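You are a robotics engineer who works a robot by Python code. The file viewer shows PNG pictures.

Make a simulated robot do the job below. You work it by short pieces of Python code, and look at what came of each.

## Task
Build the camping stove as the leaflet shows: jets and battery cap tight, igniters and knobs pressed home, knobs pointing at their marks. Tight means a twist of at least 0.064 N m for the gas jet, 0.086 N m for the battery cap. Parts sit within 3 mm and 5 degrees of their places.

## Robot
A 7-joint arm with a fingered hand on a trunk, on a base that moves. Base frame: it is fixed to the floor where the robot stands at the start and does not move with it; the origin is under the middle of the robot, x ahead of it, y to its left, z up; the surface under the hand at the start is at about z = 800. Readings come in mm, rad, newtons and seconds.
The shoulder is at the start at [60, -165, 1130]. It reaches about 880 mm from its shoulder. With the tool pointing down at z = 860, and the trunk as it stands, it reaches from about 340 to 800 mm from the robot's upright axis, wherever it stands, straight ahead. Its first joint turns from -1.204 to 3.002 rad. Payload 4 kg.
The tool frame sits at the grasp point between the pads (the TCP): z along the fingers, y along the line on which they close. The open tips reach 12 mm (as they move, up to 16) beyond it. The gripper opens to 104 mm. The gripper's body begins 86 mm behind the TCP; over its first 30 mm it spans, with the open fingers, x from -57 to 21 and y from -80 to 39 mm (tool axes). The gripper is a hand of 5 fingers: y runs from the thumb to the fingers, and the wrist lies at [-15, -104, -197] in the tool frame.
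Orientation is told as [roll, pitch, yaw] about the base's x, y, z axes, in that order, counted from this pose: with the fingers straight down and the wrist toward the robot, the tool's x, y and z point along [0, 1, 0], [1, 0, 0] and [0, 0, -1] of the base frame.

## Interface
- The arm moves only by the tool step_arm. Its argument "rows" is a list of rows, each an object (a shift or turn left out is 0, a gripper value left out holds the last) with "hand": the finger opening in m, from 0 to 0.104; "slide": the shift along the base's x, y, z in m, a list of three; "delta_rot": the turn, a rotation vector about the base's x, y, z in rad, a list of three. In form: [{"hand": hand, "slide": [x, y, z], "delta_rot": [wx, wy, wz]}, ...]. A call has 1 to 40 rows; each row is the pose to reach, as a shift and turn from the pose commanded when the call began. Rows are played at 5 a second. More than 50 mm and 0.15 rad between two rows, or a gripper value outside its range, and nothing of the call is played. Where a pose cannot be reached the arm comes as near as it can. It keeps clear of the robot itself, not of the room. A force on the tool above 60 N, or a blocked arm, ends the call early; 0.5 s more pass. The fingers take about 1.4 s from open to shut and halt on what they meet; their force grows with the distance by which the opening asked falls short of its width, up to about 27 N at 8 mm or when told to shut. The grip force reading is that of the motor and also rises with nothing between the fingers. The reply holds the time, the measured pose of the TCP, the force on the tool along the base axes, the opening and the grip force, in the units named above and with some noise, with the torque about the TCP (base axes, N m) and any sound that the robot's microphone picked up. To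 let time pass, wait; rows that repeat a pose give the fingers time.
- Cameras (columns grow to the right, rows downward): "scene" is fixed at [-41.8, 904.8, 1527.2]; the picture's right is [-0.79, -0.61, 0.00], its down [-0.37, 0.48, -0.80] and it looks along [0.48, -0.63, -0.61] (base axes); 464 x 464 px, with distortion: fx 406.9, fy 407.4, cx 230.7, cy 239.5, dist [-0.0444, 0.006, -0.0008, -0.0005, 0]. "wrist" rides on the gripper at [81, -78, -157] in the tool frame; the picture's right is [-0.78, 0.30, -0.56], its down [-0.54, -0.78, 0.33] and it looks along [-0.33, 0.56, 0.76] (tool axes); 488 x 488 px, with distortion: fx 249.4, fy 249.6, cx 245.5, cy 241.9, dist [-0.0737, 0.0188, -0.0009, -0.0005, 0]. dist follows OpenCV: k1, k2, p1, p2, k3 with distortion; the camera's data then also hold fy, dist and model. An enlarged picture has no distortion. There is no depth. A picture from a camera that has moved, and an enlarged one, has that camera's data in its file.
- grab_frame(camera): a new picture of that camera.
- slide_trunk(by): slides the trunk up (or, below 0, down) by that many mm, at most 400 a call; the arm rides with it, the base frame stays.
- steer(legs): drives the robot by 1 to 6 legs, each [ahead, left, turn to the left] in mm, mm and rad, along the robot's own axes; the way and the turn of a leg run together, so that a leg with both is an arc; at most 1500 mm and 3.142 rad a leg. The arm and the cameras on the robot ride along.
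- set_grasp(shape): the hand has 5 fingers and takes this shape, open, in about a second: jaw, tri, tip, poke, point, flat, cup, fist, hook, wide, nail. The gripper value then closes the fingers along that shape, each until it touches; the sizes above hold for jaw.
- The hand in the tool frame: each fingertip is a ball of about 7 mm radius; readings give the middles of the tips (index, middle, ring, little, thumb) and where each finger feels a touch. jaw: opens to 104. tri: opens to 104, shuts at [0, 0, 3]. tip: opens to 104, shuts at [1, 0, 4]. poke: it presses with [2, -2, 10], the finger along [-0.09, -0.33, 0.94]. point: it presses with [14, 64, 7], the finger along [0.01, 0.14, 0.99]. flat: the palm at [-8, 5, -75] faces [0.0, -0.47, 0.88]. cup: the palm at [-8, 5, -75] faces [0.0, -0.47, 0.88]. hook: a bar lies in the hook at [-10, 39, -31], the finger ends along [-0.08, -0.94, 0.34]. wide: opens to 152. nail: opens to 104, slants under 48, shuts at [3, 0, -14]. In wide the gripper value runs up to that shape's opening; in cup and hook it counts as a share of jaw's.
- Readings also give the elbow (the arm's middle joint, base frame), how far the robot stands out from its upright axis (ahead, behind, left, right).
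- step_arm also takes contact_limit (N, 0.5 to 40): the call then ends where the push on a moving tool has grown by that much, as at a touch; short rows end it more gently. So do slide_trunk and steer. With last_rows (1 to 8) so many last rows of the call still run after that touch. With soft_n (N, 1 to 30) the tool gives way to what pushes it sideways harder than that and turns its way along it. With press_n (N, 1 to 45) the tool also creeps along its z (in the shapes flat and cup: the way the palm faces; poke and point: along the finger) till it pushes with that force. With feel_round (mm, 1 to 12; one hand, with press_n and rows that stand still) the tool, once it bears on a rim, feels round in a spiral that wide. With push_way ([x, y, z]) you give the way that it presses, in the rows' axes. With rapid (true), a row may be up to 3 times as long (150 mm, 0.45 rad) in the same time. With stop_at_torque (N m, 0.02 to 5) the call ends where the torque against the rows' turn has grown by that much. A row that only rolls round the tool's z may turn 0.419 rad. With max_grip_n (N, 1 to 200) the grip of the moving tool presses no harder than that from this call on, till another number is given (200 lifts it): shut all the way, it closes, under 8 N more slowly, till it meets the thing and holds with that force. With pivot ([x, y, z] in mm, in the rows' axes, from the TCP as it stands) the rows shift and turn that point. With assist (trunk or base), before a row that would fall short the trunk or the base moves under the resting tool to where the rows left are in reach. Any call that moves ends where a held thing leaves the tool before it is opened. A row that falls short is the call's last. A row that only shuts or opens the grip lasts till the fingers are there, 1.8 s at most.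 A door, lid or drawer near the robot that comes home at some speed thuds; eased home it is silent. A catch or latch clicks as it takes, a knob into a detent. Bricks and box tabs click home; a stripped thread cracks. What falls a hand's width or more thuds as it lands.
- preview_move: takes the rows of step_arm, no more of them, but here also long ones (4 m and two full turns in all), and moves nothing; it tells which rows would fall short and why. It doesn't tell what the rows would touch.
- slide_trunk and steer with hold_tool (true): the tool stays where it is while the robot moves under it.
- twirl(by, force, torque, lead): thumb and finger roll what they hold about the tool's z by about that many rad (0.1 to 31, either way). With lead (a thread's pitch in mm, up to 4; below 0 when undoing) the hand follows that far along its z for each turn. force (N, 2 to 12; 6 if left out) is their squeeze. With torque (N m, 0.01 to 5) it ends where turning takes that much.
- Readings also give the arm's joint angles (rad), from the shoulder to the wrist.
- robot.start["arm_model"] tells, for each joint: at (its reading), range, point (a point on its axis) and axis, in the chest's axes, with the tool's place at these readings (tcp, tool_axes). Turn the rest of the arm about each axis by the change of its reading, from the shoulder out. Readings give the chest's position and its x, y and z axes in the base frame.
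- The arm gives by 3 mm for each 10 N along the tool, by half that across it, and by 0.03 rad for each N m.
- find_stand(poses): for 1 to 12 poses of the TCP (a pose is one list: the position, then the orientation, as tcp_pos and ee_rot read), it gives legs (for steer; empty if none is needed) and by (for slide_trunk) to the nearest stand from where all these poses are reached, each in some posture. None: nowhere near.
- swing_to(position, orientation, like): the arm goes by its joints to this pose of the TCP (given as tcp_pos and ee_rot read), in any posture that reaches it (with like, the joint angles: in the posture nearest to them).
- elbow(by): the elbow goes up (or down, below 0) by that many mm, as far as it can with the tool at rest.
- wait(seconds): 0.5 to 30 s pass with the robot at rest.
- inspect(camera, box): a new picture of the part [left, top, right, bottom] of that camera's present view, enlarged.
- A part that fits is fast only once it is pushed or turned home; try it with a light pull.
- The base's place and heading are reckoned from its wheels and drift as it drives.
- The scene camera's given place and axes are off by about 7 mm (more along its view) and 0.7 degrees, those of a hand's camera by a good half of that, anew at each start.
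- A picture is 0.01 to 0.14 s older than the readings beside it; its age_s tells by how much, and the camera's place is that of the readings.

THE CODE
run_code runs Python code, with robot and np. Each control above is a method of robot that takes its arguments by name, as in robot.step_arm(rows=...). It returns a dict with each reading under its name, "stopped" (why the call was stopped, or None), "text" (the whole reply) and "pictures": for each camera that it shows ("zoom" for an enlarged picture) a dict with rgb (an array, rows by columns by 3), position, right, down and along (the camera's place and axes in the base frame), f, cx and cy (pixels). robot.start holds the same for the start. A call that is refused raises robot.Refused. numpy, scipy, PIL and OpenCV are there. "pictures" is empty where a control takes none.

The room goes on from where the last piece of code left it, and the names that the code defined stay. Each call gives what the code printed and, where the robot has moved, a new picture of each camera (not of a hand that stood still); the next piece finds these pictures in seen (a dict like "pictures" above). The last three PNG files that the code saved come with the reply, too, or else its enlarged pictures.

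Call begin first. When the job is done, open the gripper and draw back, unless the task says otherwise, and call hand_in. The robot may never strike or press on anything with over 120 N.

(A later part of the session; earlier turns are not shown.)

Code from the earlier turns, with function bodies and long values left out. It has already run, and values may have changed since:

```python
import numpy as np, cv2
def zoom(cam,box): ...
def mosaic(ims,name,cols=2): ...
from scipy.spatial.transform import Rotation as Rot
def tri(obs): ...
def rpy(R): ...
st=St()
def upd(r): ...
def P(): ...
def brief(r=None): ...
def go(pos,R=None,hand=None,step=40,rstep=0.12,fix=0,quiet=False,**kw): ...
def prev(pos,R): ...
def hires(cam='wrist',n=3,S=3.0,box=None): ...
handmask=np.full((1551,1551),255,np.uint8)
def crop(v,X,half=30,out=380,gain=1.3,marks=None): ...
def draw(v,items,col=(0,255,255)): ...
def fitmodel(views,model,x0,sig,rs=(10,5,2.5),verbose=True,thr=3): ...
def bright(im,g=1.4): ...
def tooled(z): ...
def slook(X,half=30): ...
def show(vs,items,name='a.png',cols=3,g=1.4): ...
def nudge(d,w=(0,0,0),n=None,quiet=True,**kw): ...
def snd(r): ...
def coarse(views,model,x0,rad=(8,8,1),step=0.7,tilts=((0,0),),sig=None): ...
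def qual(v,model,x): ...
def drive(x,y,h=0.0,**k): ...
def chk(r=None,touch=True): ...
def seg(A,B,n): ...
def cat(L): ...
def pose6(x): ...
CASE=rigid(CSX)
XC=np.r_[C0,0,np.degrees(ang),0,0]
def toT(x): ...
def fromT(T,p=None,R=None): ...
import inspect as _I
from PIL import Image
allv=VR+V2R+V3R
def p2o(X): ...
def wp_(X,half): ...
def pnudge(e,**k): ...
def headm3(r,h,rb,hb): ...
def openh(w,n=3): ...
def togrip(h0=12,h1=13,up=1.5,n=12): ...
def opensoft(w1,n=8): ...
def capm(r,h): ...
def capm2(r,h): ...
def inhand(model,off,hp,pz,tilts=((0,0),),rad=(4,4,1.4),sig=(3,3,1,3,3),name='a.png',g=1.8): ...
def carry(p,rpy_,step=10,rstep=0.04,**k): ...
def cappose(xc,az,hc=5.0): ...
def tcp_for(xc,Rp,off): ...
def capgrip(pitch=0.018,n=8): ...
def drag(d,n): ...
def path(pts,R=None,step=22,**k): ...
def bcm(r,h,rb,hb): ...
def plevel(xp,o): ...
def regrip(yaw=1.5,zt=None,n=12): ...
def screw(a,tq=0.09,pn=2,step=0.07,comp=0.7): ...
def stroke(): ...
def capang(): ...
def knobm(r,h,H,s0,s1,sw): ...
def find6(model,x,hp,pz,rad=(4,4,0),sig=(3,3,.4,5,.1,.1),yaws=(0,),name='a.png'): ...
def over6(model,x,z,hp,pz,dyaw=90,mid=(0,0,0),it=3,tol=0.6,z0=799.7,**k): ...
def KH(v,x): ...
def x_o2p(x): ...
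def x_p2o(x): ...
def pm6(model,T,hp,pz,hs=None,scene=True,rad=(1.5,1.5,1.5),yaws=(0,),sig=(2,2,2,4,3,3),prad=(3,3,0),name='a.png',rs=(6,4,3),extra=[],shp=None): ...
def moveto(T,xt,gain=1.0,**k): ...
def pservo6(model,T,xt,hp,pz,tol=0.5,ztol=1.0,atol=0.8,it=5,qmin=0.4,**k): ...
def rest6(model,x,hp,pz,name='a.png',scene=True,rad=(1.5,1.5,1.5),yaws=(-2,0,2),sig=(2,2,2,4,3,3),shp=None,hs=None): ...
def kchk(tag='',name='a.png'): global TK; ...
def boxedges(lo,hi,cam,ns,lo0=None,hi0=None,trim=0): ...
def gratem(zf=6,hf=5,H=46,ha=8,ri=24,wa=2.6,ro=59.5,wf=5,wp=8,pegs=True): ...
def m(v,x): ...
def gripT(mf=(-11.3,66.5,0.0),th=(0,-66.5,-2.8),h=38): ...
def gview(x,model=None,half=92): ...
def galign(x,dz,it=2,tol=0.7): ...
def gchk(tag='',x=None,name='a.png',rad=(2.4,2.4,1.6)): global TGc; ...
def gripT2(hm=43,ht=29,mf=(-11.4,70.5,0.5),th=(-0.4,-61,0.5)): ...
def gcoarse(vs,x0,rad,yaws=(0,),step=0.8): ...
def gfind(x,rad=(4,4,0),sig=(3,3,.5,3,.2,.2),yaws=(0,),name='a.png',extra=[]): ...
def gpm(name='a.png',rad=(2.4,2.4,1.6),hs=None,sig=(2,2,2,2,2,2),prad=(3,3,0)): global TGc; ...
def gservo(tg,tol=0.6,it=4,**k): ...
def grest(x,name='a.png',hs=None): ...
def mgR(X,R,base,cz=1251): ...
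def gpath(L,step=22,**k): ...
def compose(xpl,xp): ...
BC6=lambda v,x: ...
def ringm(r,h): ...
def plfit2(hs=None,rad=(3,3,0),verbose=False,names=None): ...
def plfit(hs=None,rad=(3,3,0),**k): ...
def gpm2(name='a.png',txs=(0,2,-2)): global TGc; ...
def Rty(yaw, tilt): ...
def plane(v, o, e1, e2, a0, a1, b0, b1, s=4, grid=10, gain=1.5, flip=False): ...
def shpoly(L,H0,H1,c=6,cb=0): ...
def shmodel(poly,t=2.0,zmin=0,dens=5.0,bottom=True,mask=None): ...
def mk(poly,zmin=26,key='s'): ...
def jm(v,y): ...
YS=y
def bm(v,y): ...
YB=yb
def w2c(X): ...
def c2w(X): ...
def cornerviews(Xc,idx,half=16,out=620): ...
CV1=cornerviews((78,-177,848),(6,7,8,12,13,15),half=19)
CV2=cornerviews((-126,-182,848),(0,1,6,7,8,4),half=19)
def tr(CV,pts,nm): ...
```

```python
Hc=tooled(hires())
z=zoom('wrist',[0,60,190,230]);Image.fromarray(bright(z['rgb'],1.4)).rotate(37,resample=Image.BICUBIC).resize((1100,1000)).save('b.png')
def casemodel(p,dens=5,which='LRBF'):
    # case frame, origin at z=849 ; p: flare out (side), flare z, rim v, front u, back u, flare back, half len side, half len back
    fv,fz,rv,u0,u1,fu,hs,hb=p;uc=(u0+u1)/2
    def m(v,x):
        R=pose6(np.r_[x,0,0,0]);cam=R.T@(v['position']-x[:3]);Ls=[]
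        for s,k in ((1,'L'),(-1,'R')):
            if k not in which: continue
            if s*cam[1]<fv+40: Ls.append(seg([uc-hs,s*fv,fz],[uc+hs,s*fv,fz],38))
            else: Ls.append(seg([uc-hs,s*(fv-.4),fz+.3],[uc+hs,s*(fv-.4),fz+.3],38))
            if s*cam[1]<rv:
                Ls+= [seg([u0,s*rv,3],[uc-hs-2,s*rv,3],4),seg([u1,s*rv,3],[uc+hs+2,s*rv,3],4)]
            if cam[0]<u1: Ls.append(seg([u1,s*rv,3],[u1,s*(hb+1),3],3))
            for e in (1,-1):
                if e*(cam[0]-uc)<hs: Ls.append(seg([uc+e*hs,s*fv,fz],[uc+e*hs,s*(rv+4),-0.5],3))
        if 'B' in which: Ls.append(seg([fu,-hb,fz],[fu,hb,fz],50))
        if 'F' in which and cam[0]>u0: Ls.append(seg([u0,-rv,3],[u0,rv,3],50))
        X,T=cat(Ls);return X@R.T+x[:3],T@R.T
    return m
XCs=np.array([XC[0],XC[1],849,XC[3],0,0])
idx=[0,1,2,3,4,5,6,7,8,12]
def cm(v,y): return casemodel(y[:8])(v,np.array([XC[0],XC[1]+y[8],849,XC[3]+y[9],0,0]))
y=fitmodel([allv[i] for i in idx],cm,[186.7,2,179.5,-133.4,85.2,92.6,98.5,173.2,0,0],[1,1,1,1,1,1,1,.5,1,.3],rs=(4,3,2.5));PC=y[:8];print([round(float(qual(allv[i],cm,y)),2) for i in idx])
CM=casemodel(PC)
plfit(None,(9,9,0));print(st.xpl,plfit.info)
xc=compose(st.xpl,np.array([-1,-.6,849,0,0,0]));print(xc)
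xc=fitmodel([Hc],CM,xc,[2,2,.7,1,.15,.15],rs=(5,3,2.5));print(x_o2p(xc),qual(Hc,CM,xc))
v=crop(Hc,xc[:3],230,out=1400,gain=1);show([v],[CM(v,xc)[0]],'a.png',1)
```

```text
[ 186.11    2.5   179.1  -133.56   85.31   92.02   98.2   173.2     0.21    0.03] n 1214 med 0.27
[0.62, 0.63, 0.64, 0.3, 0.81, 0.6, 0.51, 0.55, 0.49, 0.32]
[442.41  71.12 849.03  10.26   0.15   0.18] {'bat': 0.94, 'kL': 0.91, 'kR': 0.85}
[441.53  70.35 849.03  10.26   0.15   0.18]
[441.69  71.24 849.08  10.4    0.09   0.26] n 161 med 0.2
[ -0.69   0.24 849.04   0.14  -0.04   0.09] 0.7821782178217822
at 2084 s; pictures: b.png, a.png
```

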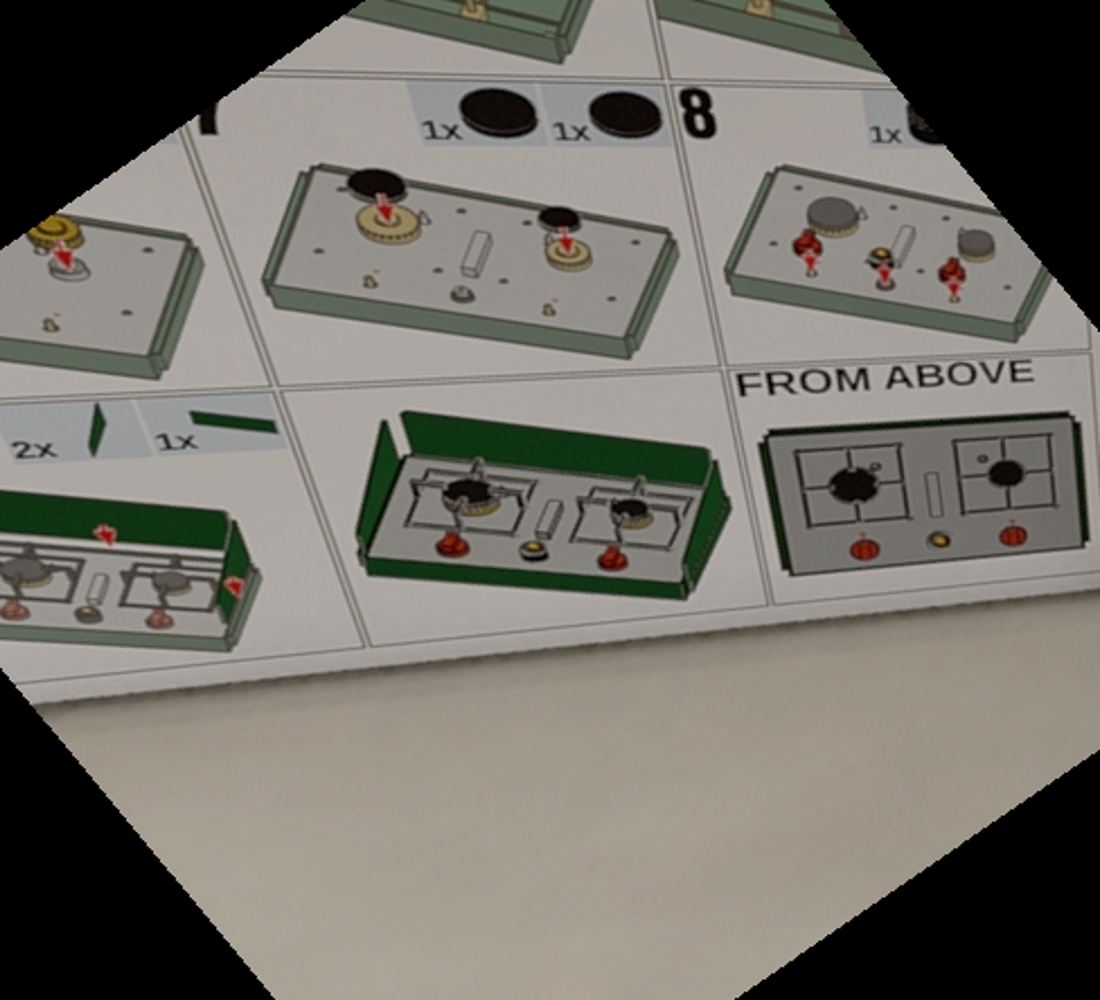

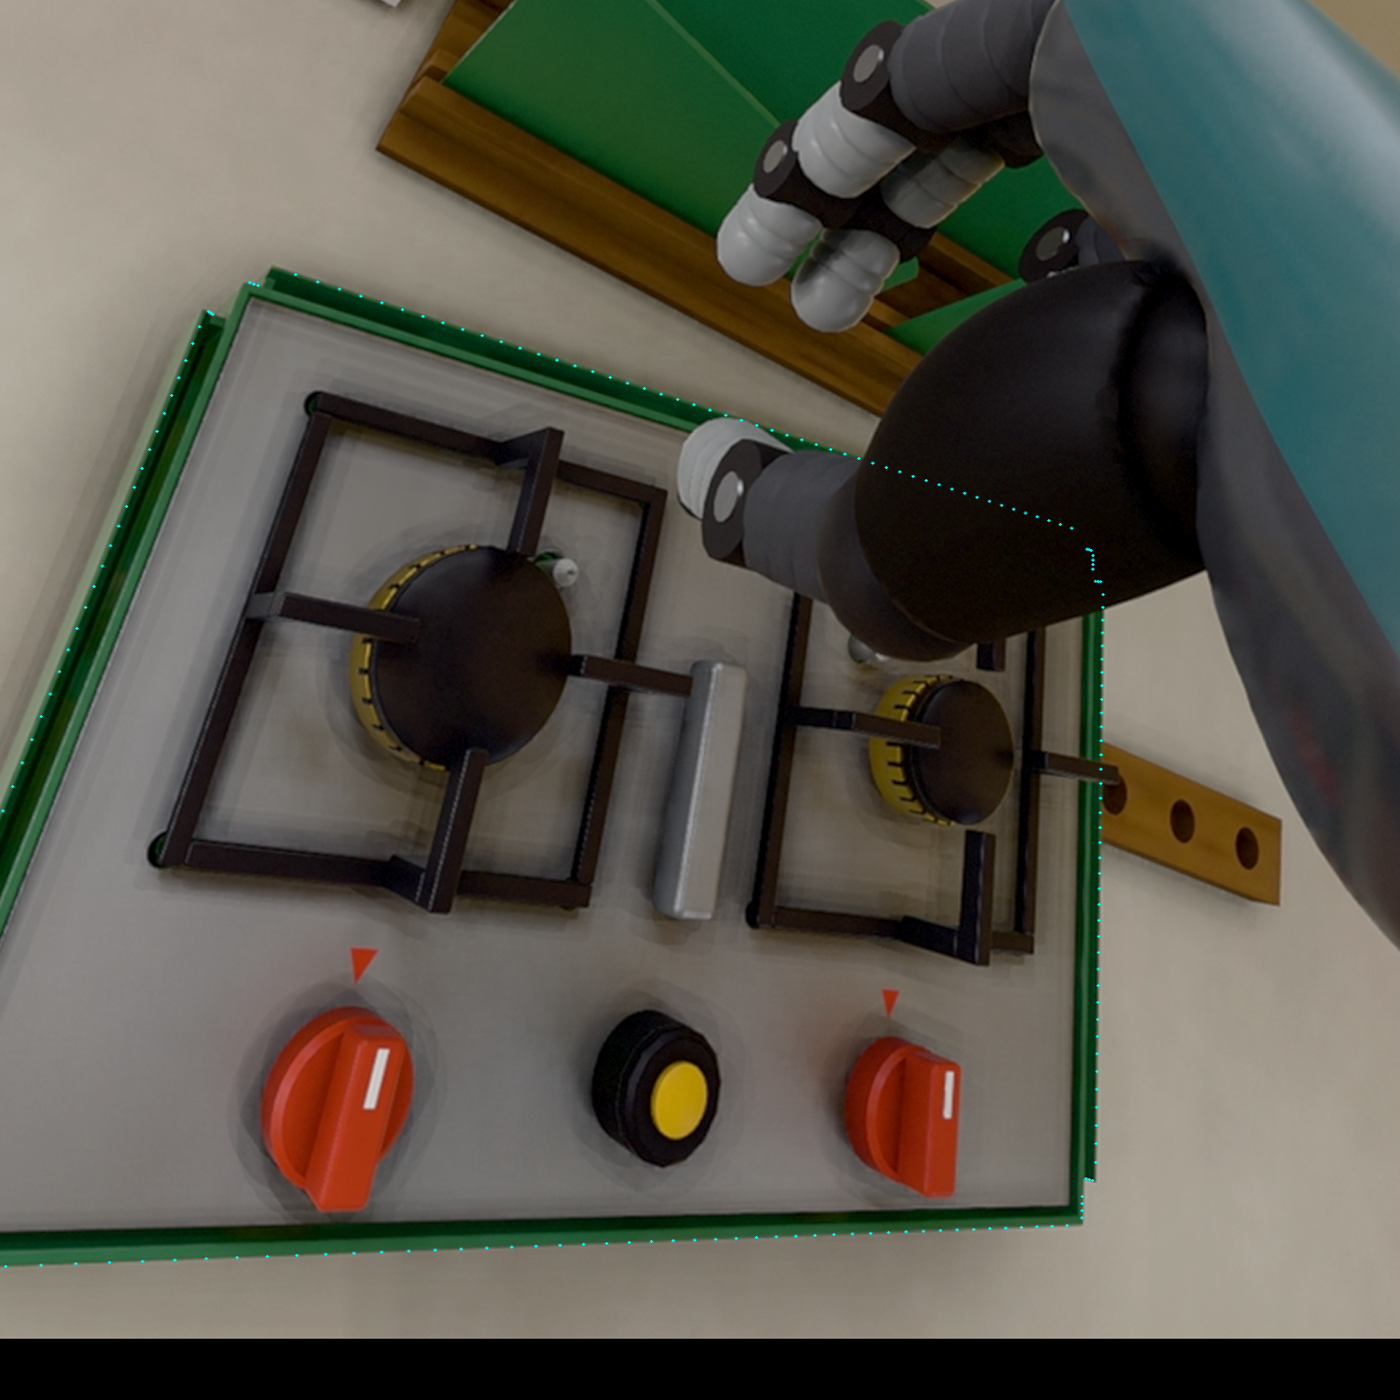

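```python
XCw=np.array([XC[0],XC[1]+0.21,849,XC[3]+0.03,0,0]);st.xc=xc.copy()
def m2x(p,M):
    n=M[:,2];tx,ty=np.arctan2(-n[1],np.hypot(n[0],n[2])),np.arctan2(n[0],n[2])
    Z=Rot.from_euler('xyz',[tx,ty,0]).as_matrix().T@M
    return np.r_[p,np.degrees(np.arctan2(Z[1,0],Z[0,0])),np.degrees(tx),np.degrees(ty)]
def into(F,x): R=pose6(F);return m2x(R.T@(np.array(x[:3])-F[:3])+[0,0,849],R.T@pose6(x))
def outof(F,x): R=pose6(F);return m2x(R@(np.array(x[:3])-[0,0,849])+F[:3],R@pose6(x))
PS=shpoly(*YS[:4]);PB=shpoly(YB[0],YB[1],YB[1],YB[2])
XS1=into(XCw,np.array([YS[4],YS[5],808,YS[6],0,YS[7]]));XS2=into(XCw,np.array([YS[8],YS[9],808,YS[10],0,YS[11]]));XSB=into(XCw,np.array([YB[3],YB[4],808,YB[5],0,YB[6]]))
F=st.xc.copy();F[4:]=0
xs=outof(F,XS1);print(XS1,XS2,XSB,xs)
def gpose(xs,lx,lz,lean=0.0):
    x=xs.copy();x[4:]*=lean;R=pose6(x);return x[:3]+R@[lx,0,lz],np.c_[R[:,0],-R[:,1],-R[:,2]]
p,R=gpose(xs,8.3,91.5,0.2);print(p,rpy(R))
go(p+[2,0,52],R)
upd(robot.wait(seconds=0.5));H1=tooled(hires())
SSr=shmodel(PS,zmin=26);SBr=shmodel(PB,zmin=26)
x=coarse([H1],SSr,xs,(3,3,0),step=0.7);x=fitmodel([H1],SSr,x,[2,2,.5,.5,.2,.3],rs=(6,4,3));print(x-xs,qual(H1,SSr,x))
v=crop(H1,xs[:3]+[0,0,70],150,out=1000,gain=1);s=slook(P()+[-8,-10,-20],90)
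mosaic([draw(dict(v,rgb=bright(v['rgb'],1.5)),[SSr(v,x)[0],SBr(v,outof(F,XSB))[0]]),cv2.resize(bright(s['rgb'],1.5),(1000,1000))],'a.png',2)
```

```text
[170.46  44.22 808.    82.29   0.51   3.31] [ 142.15 -169.02  808.     81.87    0.39    2.57] [214.65 -70.37 808.    82.14   0.52   3.38] [601.37 145.51 808.08  92.67  -0.1    3.35]
[602.05 153.83 899.57] [0.   0.01 0.05]
t 2085.2 p [604.0, 155.2, 953.0] rot [-0.004, 0.007, 0.043] F [-0.3, 0.1, 0.3] T [0.01, -0.01, 0.0] w 22.2 g 0.1 stop None
[601.92 147.07 808.05  92.7   -0.14   3.31] n 42 med 0.01
[ 0.56  1.56 -0.03  0.03 -0.04 -0.03] 0.6268656716417911
at 2086 s; pictures: scene, wrist, a.png
```

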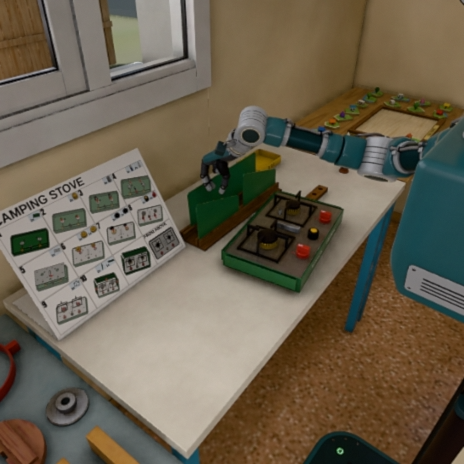

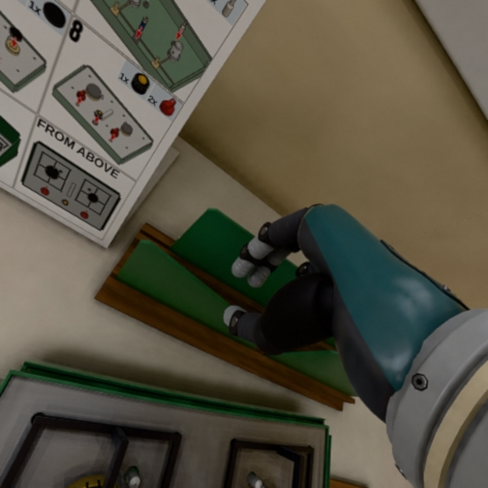

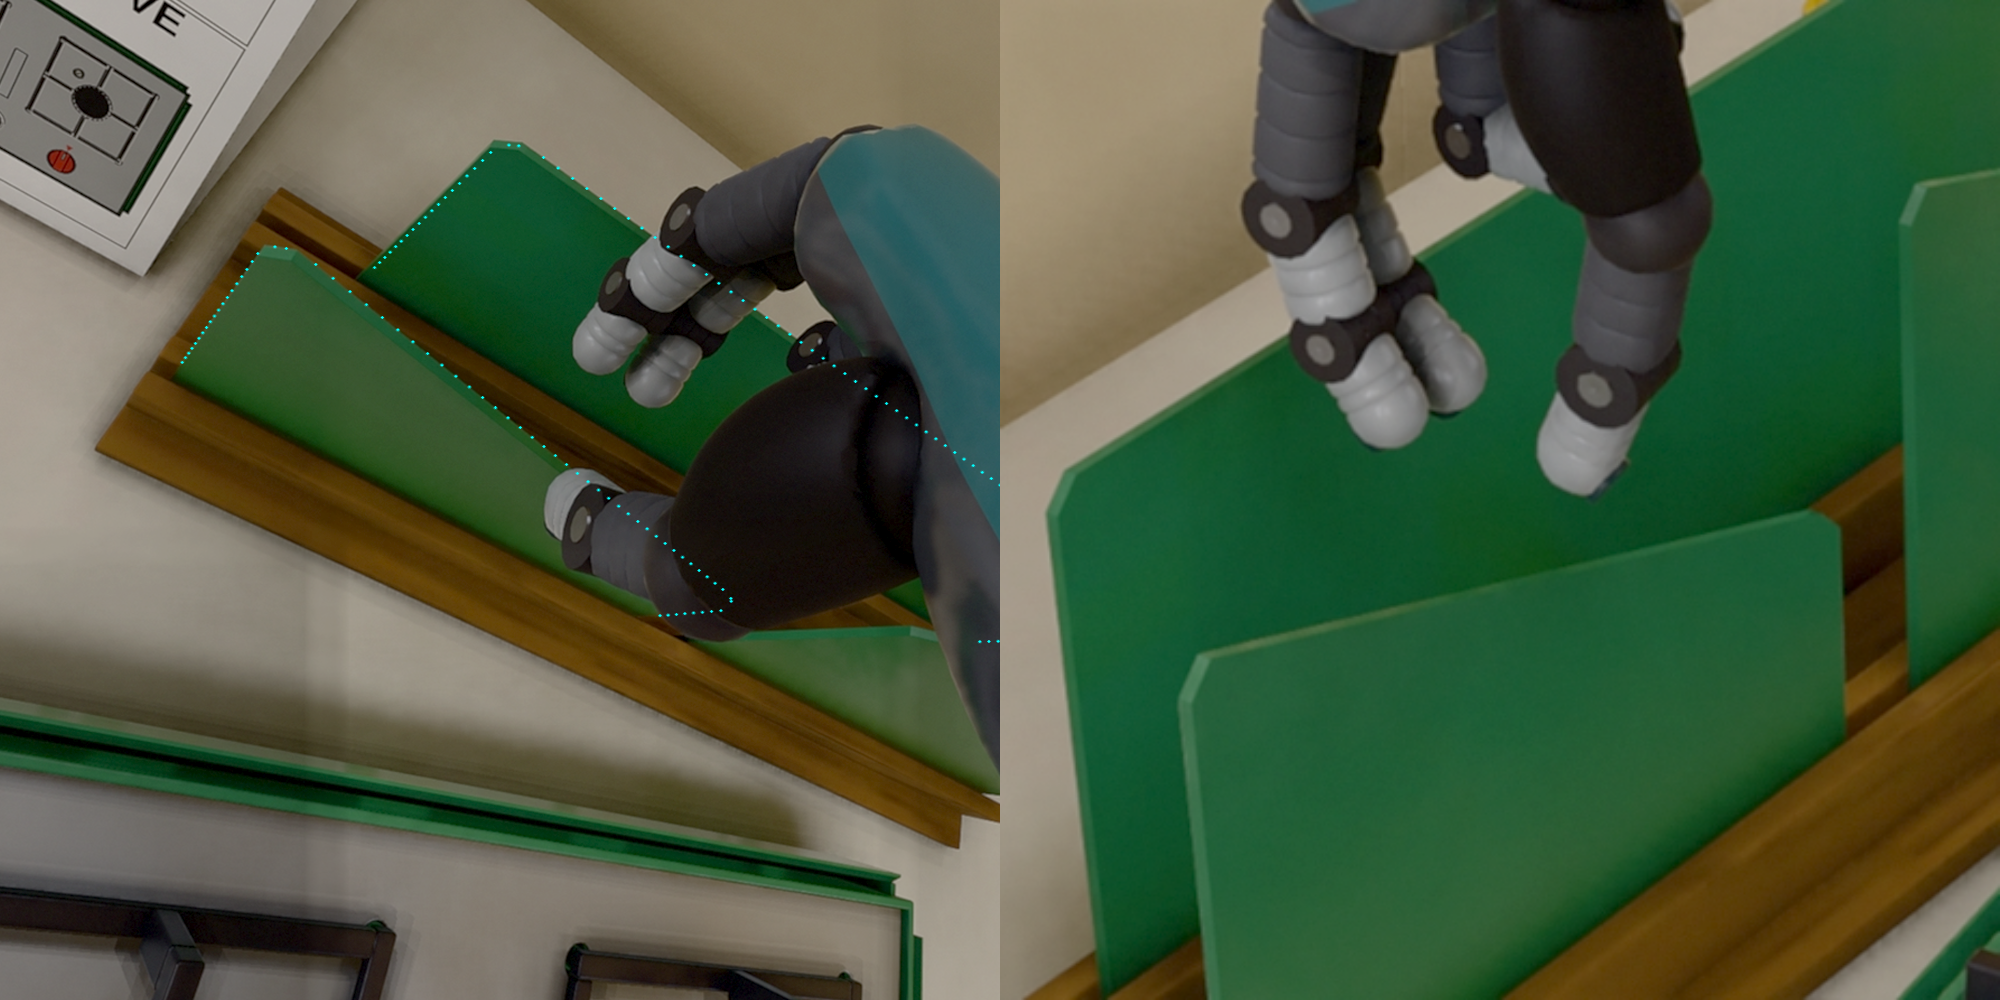

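```python
xs=x.copy();p,R=gpose(xs,8.3,91.5,0.3);print(p)
go(p+[1.5,0,25],R,quiet=True,contact_limit=2.5);chk(touch=False)
go(p,R,step=6,contact_limit=2.5);chk(touch=False)
upd(robot.wait(seconds=0.5));H1=tooled(hires());print(st.r.get('touch'),st.r['mean force'])
x=fitmodel([H1],SSr,xs,[2,2,.5,.5,.2,.3],rs=(6,4,3));print(x-xs,qual(H1,SSr,x),toT(x)[0]+toT(x)[1]@[8.3,0,88])
v=crop(H1,xs[:3]+[0,0,70],150,out=1000,gain=1);s=slook(P()+[-8,-10,10],90)
mosaic([draw(dict(v,rgb=bright(v['rgb'],1.5)),[SSr(v,x)[0],SBr(v,outof(F,XSB))[0]]),cv2.resize(bright(s['rgb'],1.5),(1000,1000))],'a.png',2)
```

```text
[603.12 155.42 899.54]
t 2089.7 p [600.9, 156.2, 898.7] rot [-0.006, 0.019, 0.052] F [0.3, -0.7, -0.1] T [-0.01, -0.02, -0.03] w 22.2 g 0.0 stop None
None [0.07, -0.3, 0.09]
[601.51 146.93 808.02  92.62  -0.12   3.3 ] n 32 med 0.22
[-0.41 -0.14 -0.03 -0.08  0.01 -0.02] 0.47761194029850745 [-1.15  5.29  2.83]
at 2090 s; pictures: scene, wrist, a.png
```

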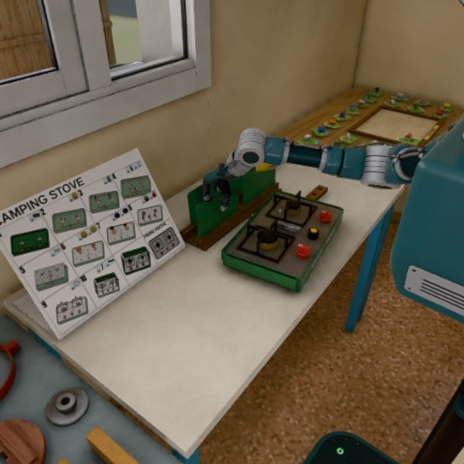

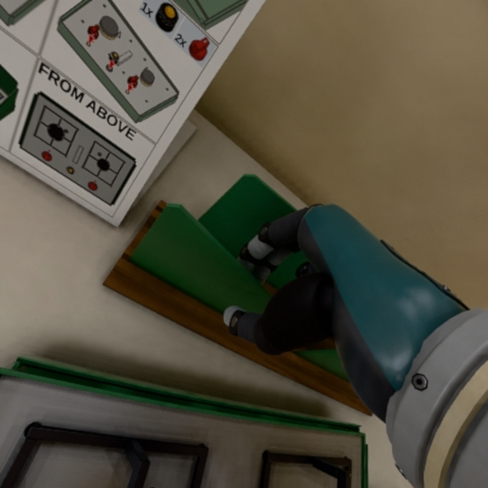

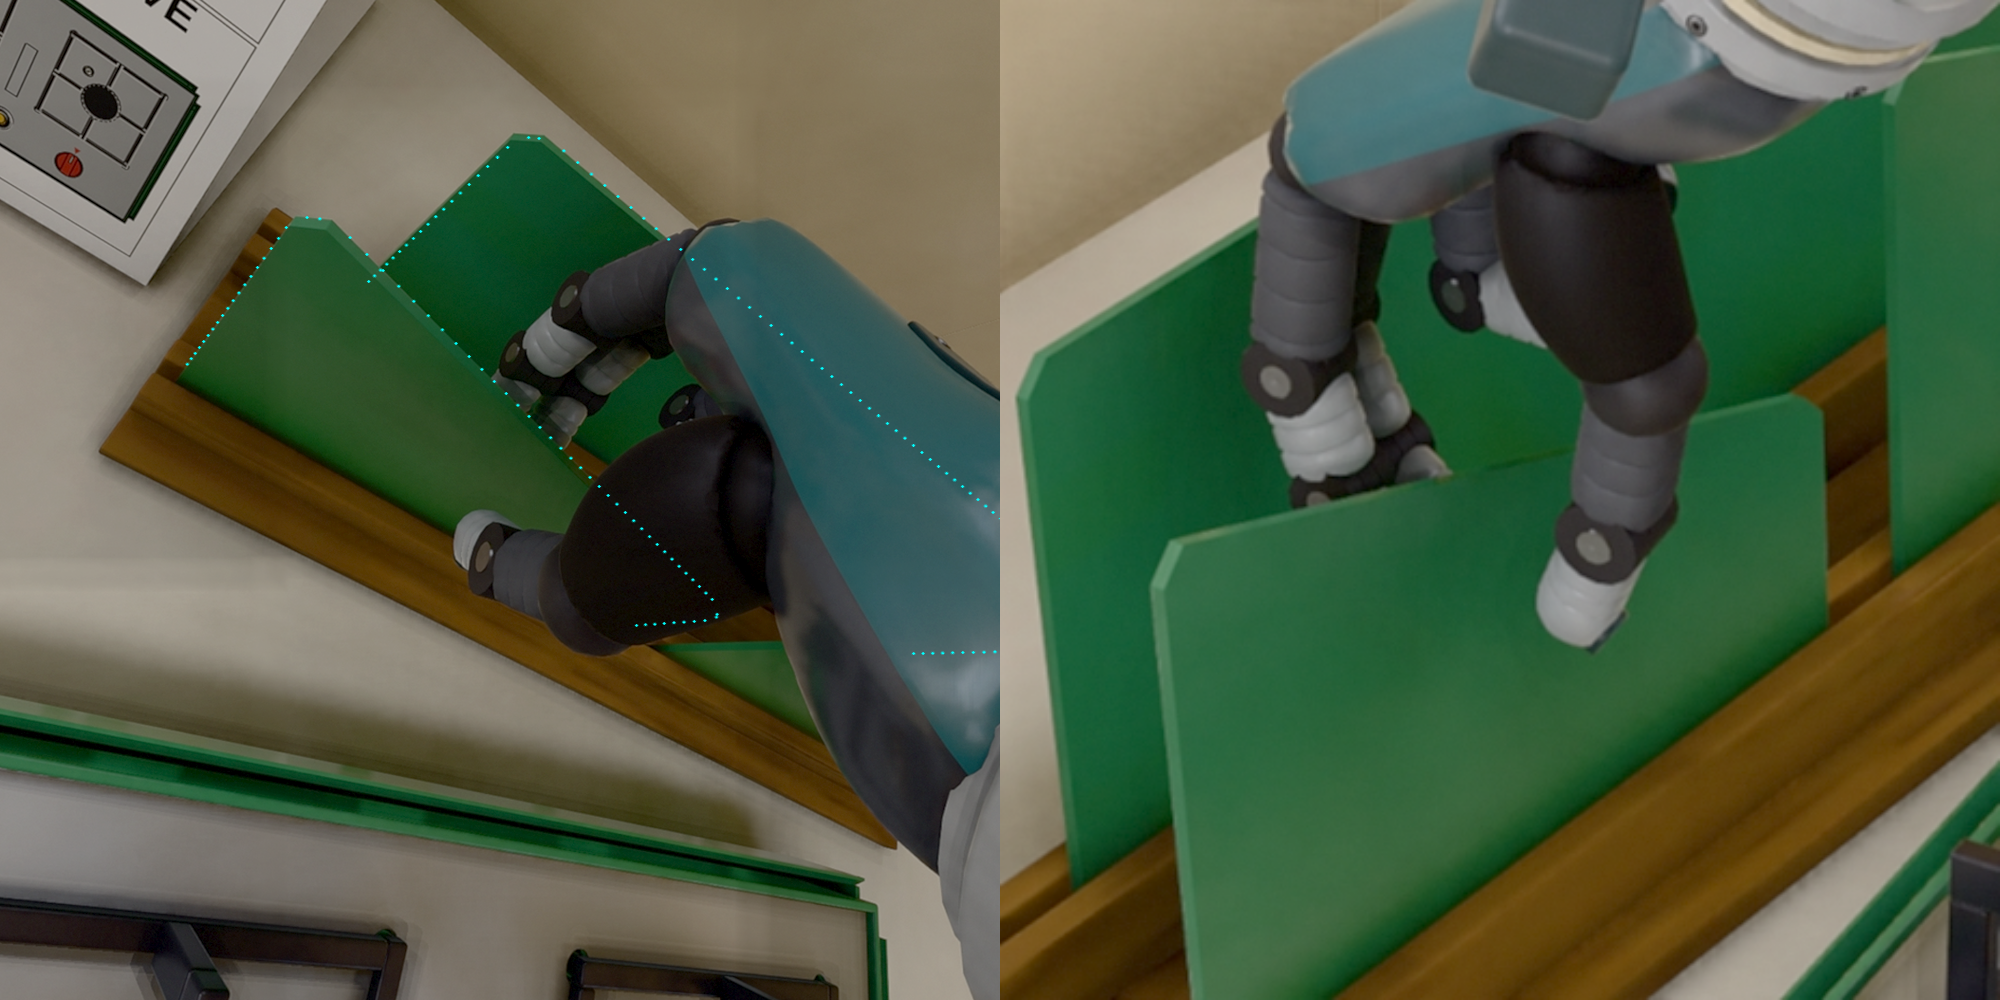

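```python
nudge([2.2,-0.5,0.3],n=2);brief()
r=upd(robot.step_arm(rows=[{'hand':w/1000} for w in (18,14,10,6,2,0,0,0)],max_grip_n=10));snd(r);brief();print(r.get('touch'),r['fingertips'],r['mean force'])
def shlook(model,x0,name='a.png',sig=(2,2,1,1,1,2),rad=(3,3,0),tilts=((0,),),half=150,scene=True):
    upd(robot.wait(seconds=0.5));H=tooled(hires())
    x=coarse([H],model,x0,rad,step=0.7,tilts=tilts);x=fitmodel([H],model,x,sig,rs=(8,5,3),verbose=False);T=toT(x)
    print(' shield',x,'q',round(float(qual(H,model,x)),2),'in tool',T[0],'axes z',T[1][:,2],'x',T[1][:,0],'F',st.r['mean force'])
    v=crop(H,x[:3]+[0,0,70],half,out=1000,gain=1);s=slook(P()+[-8,-10,-30],half*0.8)
    mosaic([draw(dict(v,rgb=bright(v['rgb'],1.5)),[model(v,x)[0]]),cv2.resize(bright(s['rgb'],1.5),(1000,1000))],name,2);shlook.H=H
    return x,T
x0=xs.copy();x0[5]=1
x,T=shlook(SSr,x0,tilts=[(0,0,a) for a in (-3,-1.5,0,1.5)],rad=(1.4,1.4,0))
```

```text
t 2090.8 p [602.4, 155.5, 899.0] rot [-0.004, 0.019, 0.052] F [-0.3, -0.6, 0.0] T [-0.02, -0.01, 0.03] w 22.2 g 0.1 stop None
t 2094.7 p [602.7, 156.0, 898.5] rot [-0.006, 0.019, 0.052] F [-0.1, 0.1, 0.7] T [0.0, -0.04, 0.02] w 4.4 g 9.6 stop None
[[8.6, 2.7, 2.9], [-8.8, 2.9, 3.1], None, None, [-0.8, -0.1, 1.5]] [[8.1, 8.9, 2.4], [-8.9, 8.6, 3.1], [-25.5, -6.8, -62.4], [-36.0, -7.1, -68.7], [-0.3, -5.3, 1.4]] [0.09, 0.1, 0.06]
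 shield [601.87 146.73 807.92  92.11  -0.17   2.55] q 0.49 in tool [-8.56  0.32 90.74] axes z [-0.01  0.03 -1.  ] x [ 1.    0.02 -0.  ] F [0.42, 0.11, 0.06]
at 2095 s; pictures: scene, wrist, a.png
```

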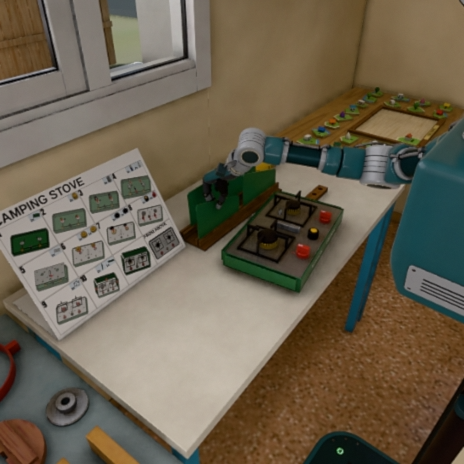

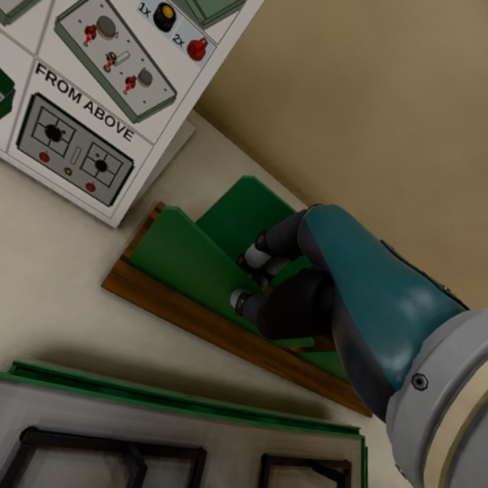

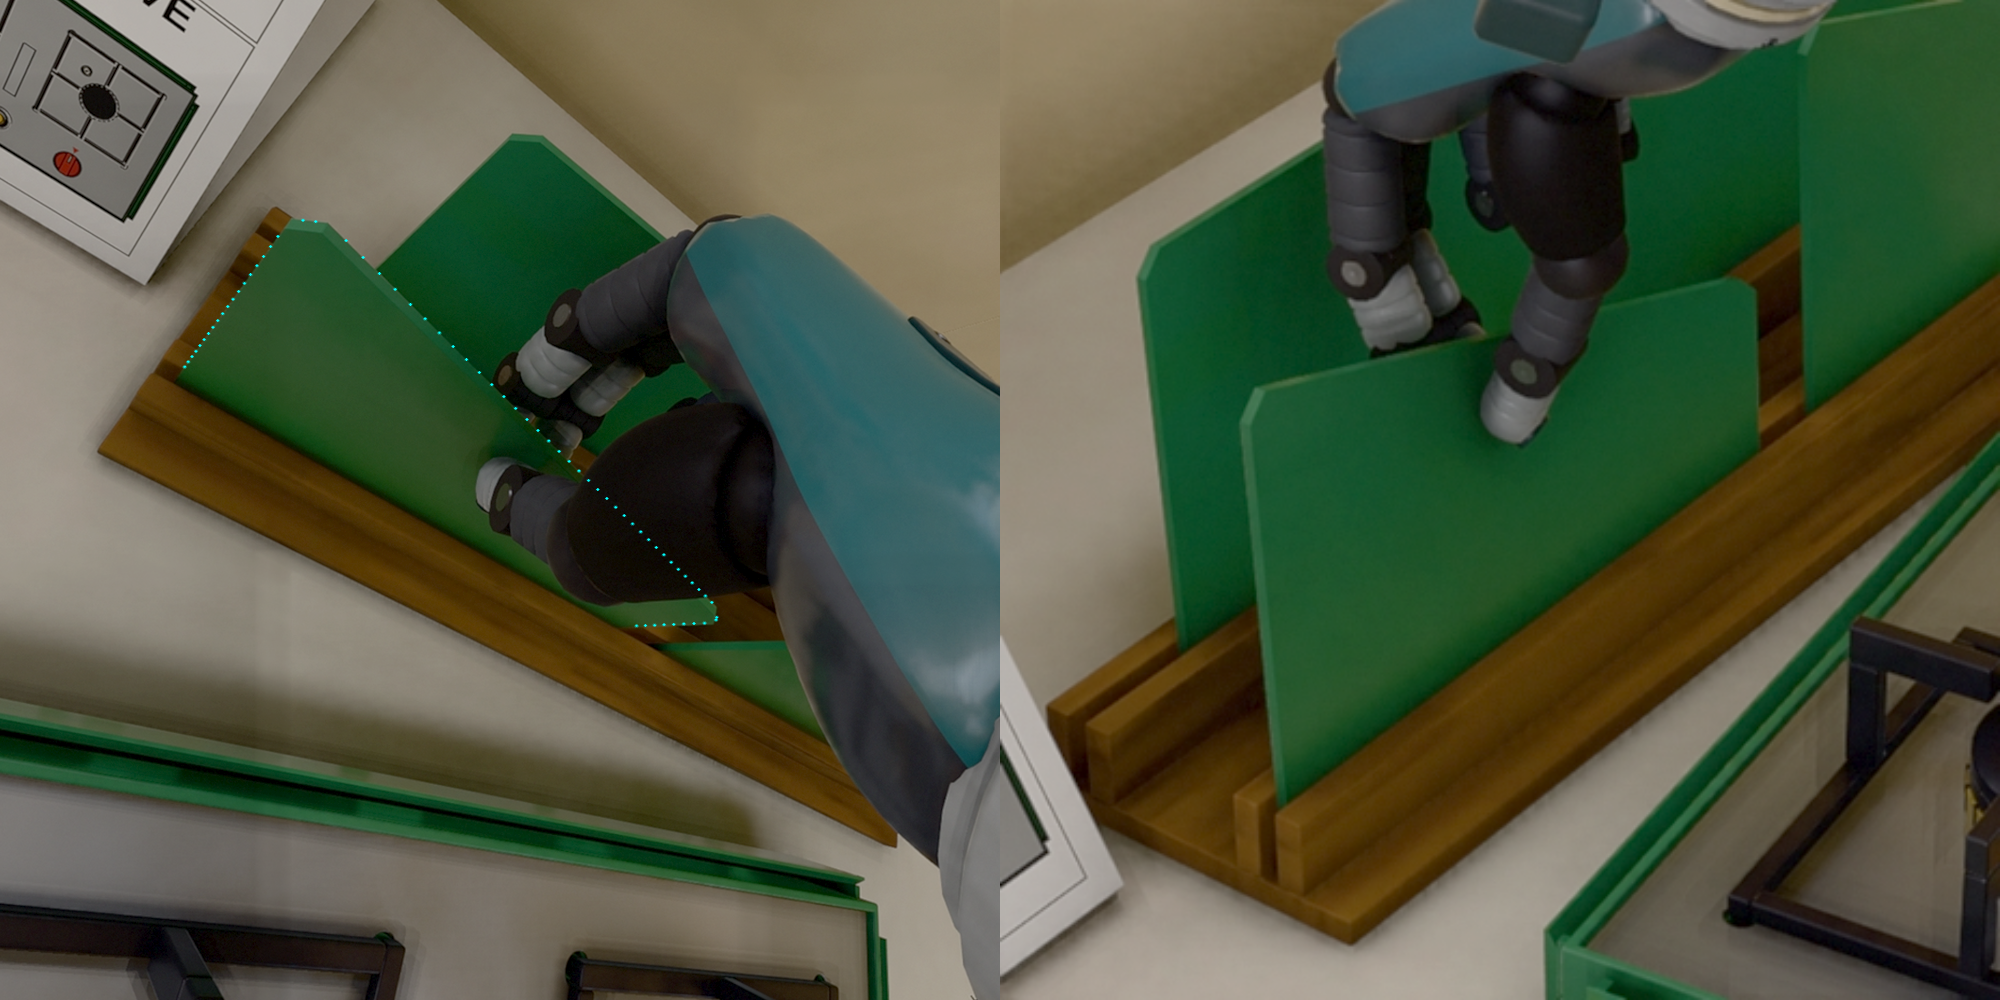

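```python
H=shlook.H;v=crop(H,x[:3]+[0,0,70],150,out=1000,gain=1)
def c2h(v,H,pts): pts=np.array(pts,float);return (pts-[v['cx'],v['cy']])/v['f']*H['f']+[H['cx'],H['cy']]
handmask_open=handmask.copy()
pl=c2h(v,H,[(474,462),(500,452),(575,476),(600,436),(650,406),(690,394),(664,320),(688,238),(740,209),(782,218),(1000,391),(1000,904),(941,869),(856,784),(796,684),(772,609),(620,610),(566,594),(516,559),(486,534),(472,495)])
pf=c2h(v,H,[(505,360),(555,286),(690,226),(700,400),(585,450),(560,425)])
m=np.full_like(handmask,255 if handmask.max()>1 else 1)
xr=int(c2h(v,H,[(960,0)])[0,0]);m[:,xr:]=handmask[:,xr:]
cv2.fillPoly(m,[pl.round().astype(np.int32)],0);cv2.fillPoly(m,[pf.round().astype(np.int32)],0)
handmask_shut=m;handmask=m
im=H['rgb'].copy();im[m==0]=im[m==0]//2+np.array([100,0,0],np.uint8);Image.fromarray(im).resize((800,800)).save('b.png')
up=pose6(x)[:,2]
nudge(up*6,n=4,contact_limit=6,quiet=False);chk()
x,T=shlook(SSr,fromT(T),rad=(1.4,1.4,1.4));print(st.r['touch'])
```

```text
t 2096.4 p [603.3, 154.4, 904.3] rot [-0.004, 0.019, 0.052] F [0.1, 0.0, -0.1] T [0.0, 0.01, 0.02] w 3.9 g 9.8 stop None
 shield [600.87 145.3  813.26  91.98  -0.38   3.27] q 0.75 in tool [-8.82 -0.99 91.13] axes z [-0.    0.04 -1.  ] x [ 1.    0.02 -0.  ] F [0.07, 0.26, -1.22]
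[[9.4, 3.6, 3.2], [-9.1, 3.1, 3.2], None, None, [0.1, -1.2, 2.4]]
at 2097 s; pictures: scene, wrist, b.png, a.png
```

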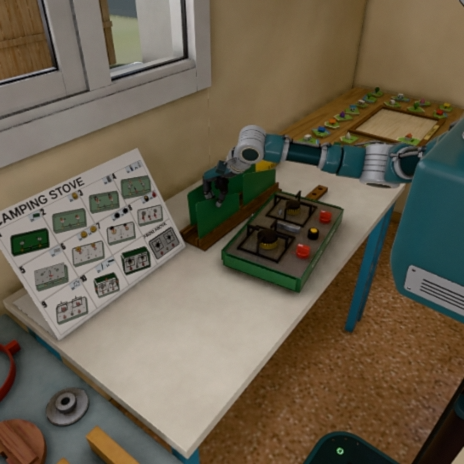

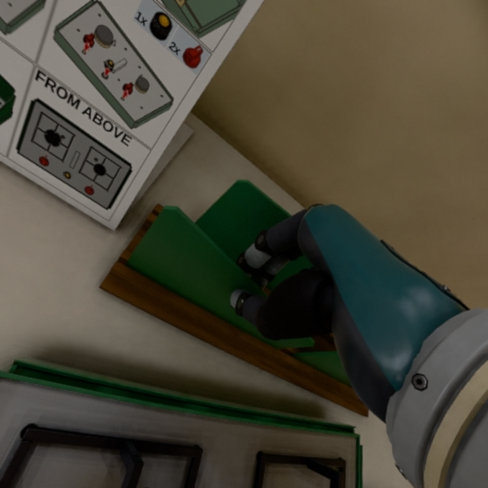

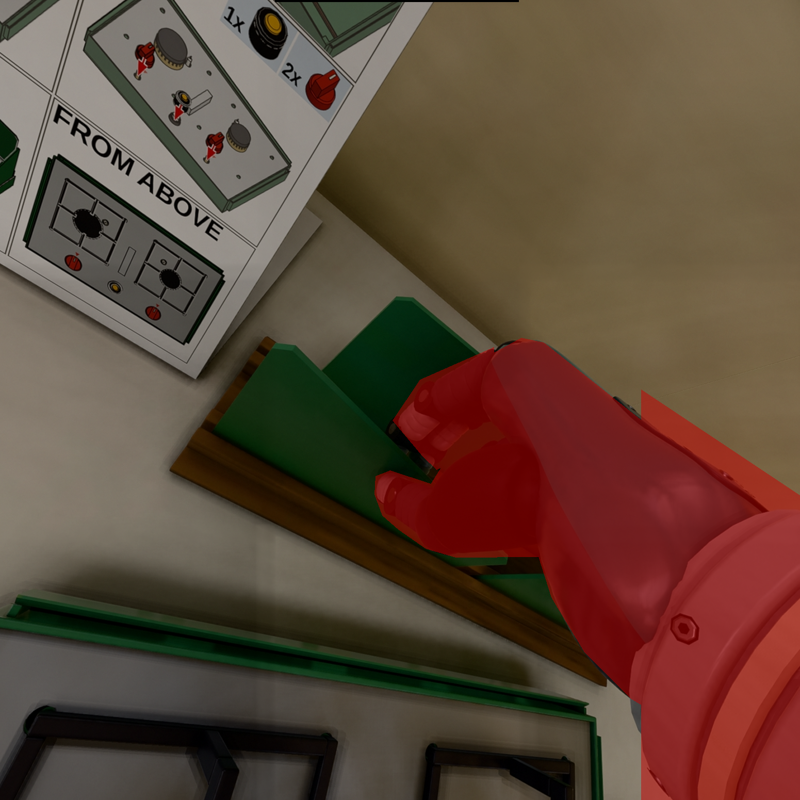

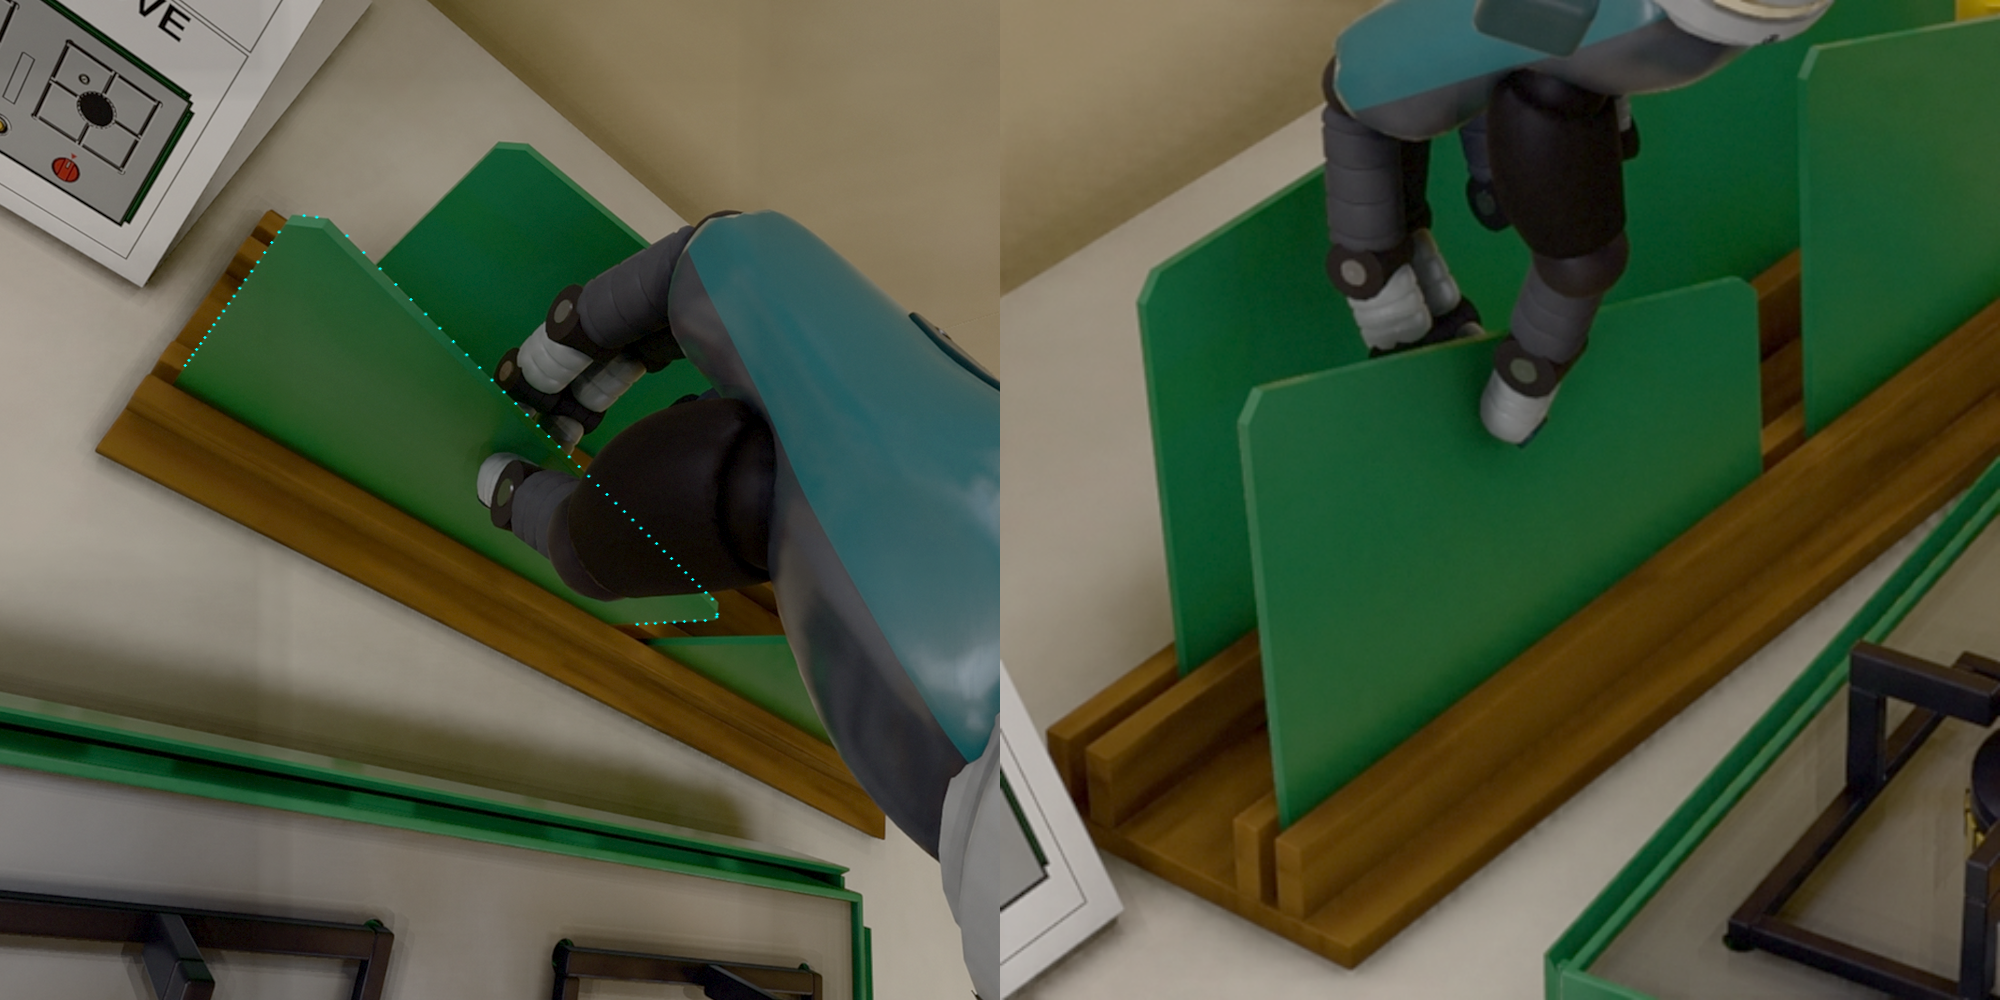

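```python
nudge([0.5,0,30],n=8,contact_limit=5,quiet=False);chk()
x,T=shlook(SSr,fromT(T),rad=(1.4,1.4,1.4));print(st.r['touch'],st.r['fingertips'])
```

```text
t 2098.9 p [602.9, 155.7, 934.4] rot [-0.004, 0.019, 0.052] F [-0.3, -0.1, -0.6] T [-0.01, -0.01, -0.04] w 4.9 g 10.1 stop None
 shield [602.42 145.78 843.65  91.27  -0.64   3.76] q 0.45 in tool [-9.03  0.54 90.61] axes z [ 0.    0.05 -1.  ] x [1.   0.03 0.  ] F [0.12, -0.06, -1.16]
[[9.1, 4.3, 3.6], [-8.0, 2.4, 3.2], None, None, [0.4, 1.1, 2.2]] [[8.6, 9.0, 4.5], [-8.9, 8.6, 3.1], [-25.1, -3.1, -66.2], [-37.6, -5.5, -70.0], [1.2, -4.7, 0.6]]
at 2099 s; pictures: scene, wrist, a.png
```

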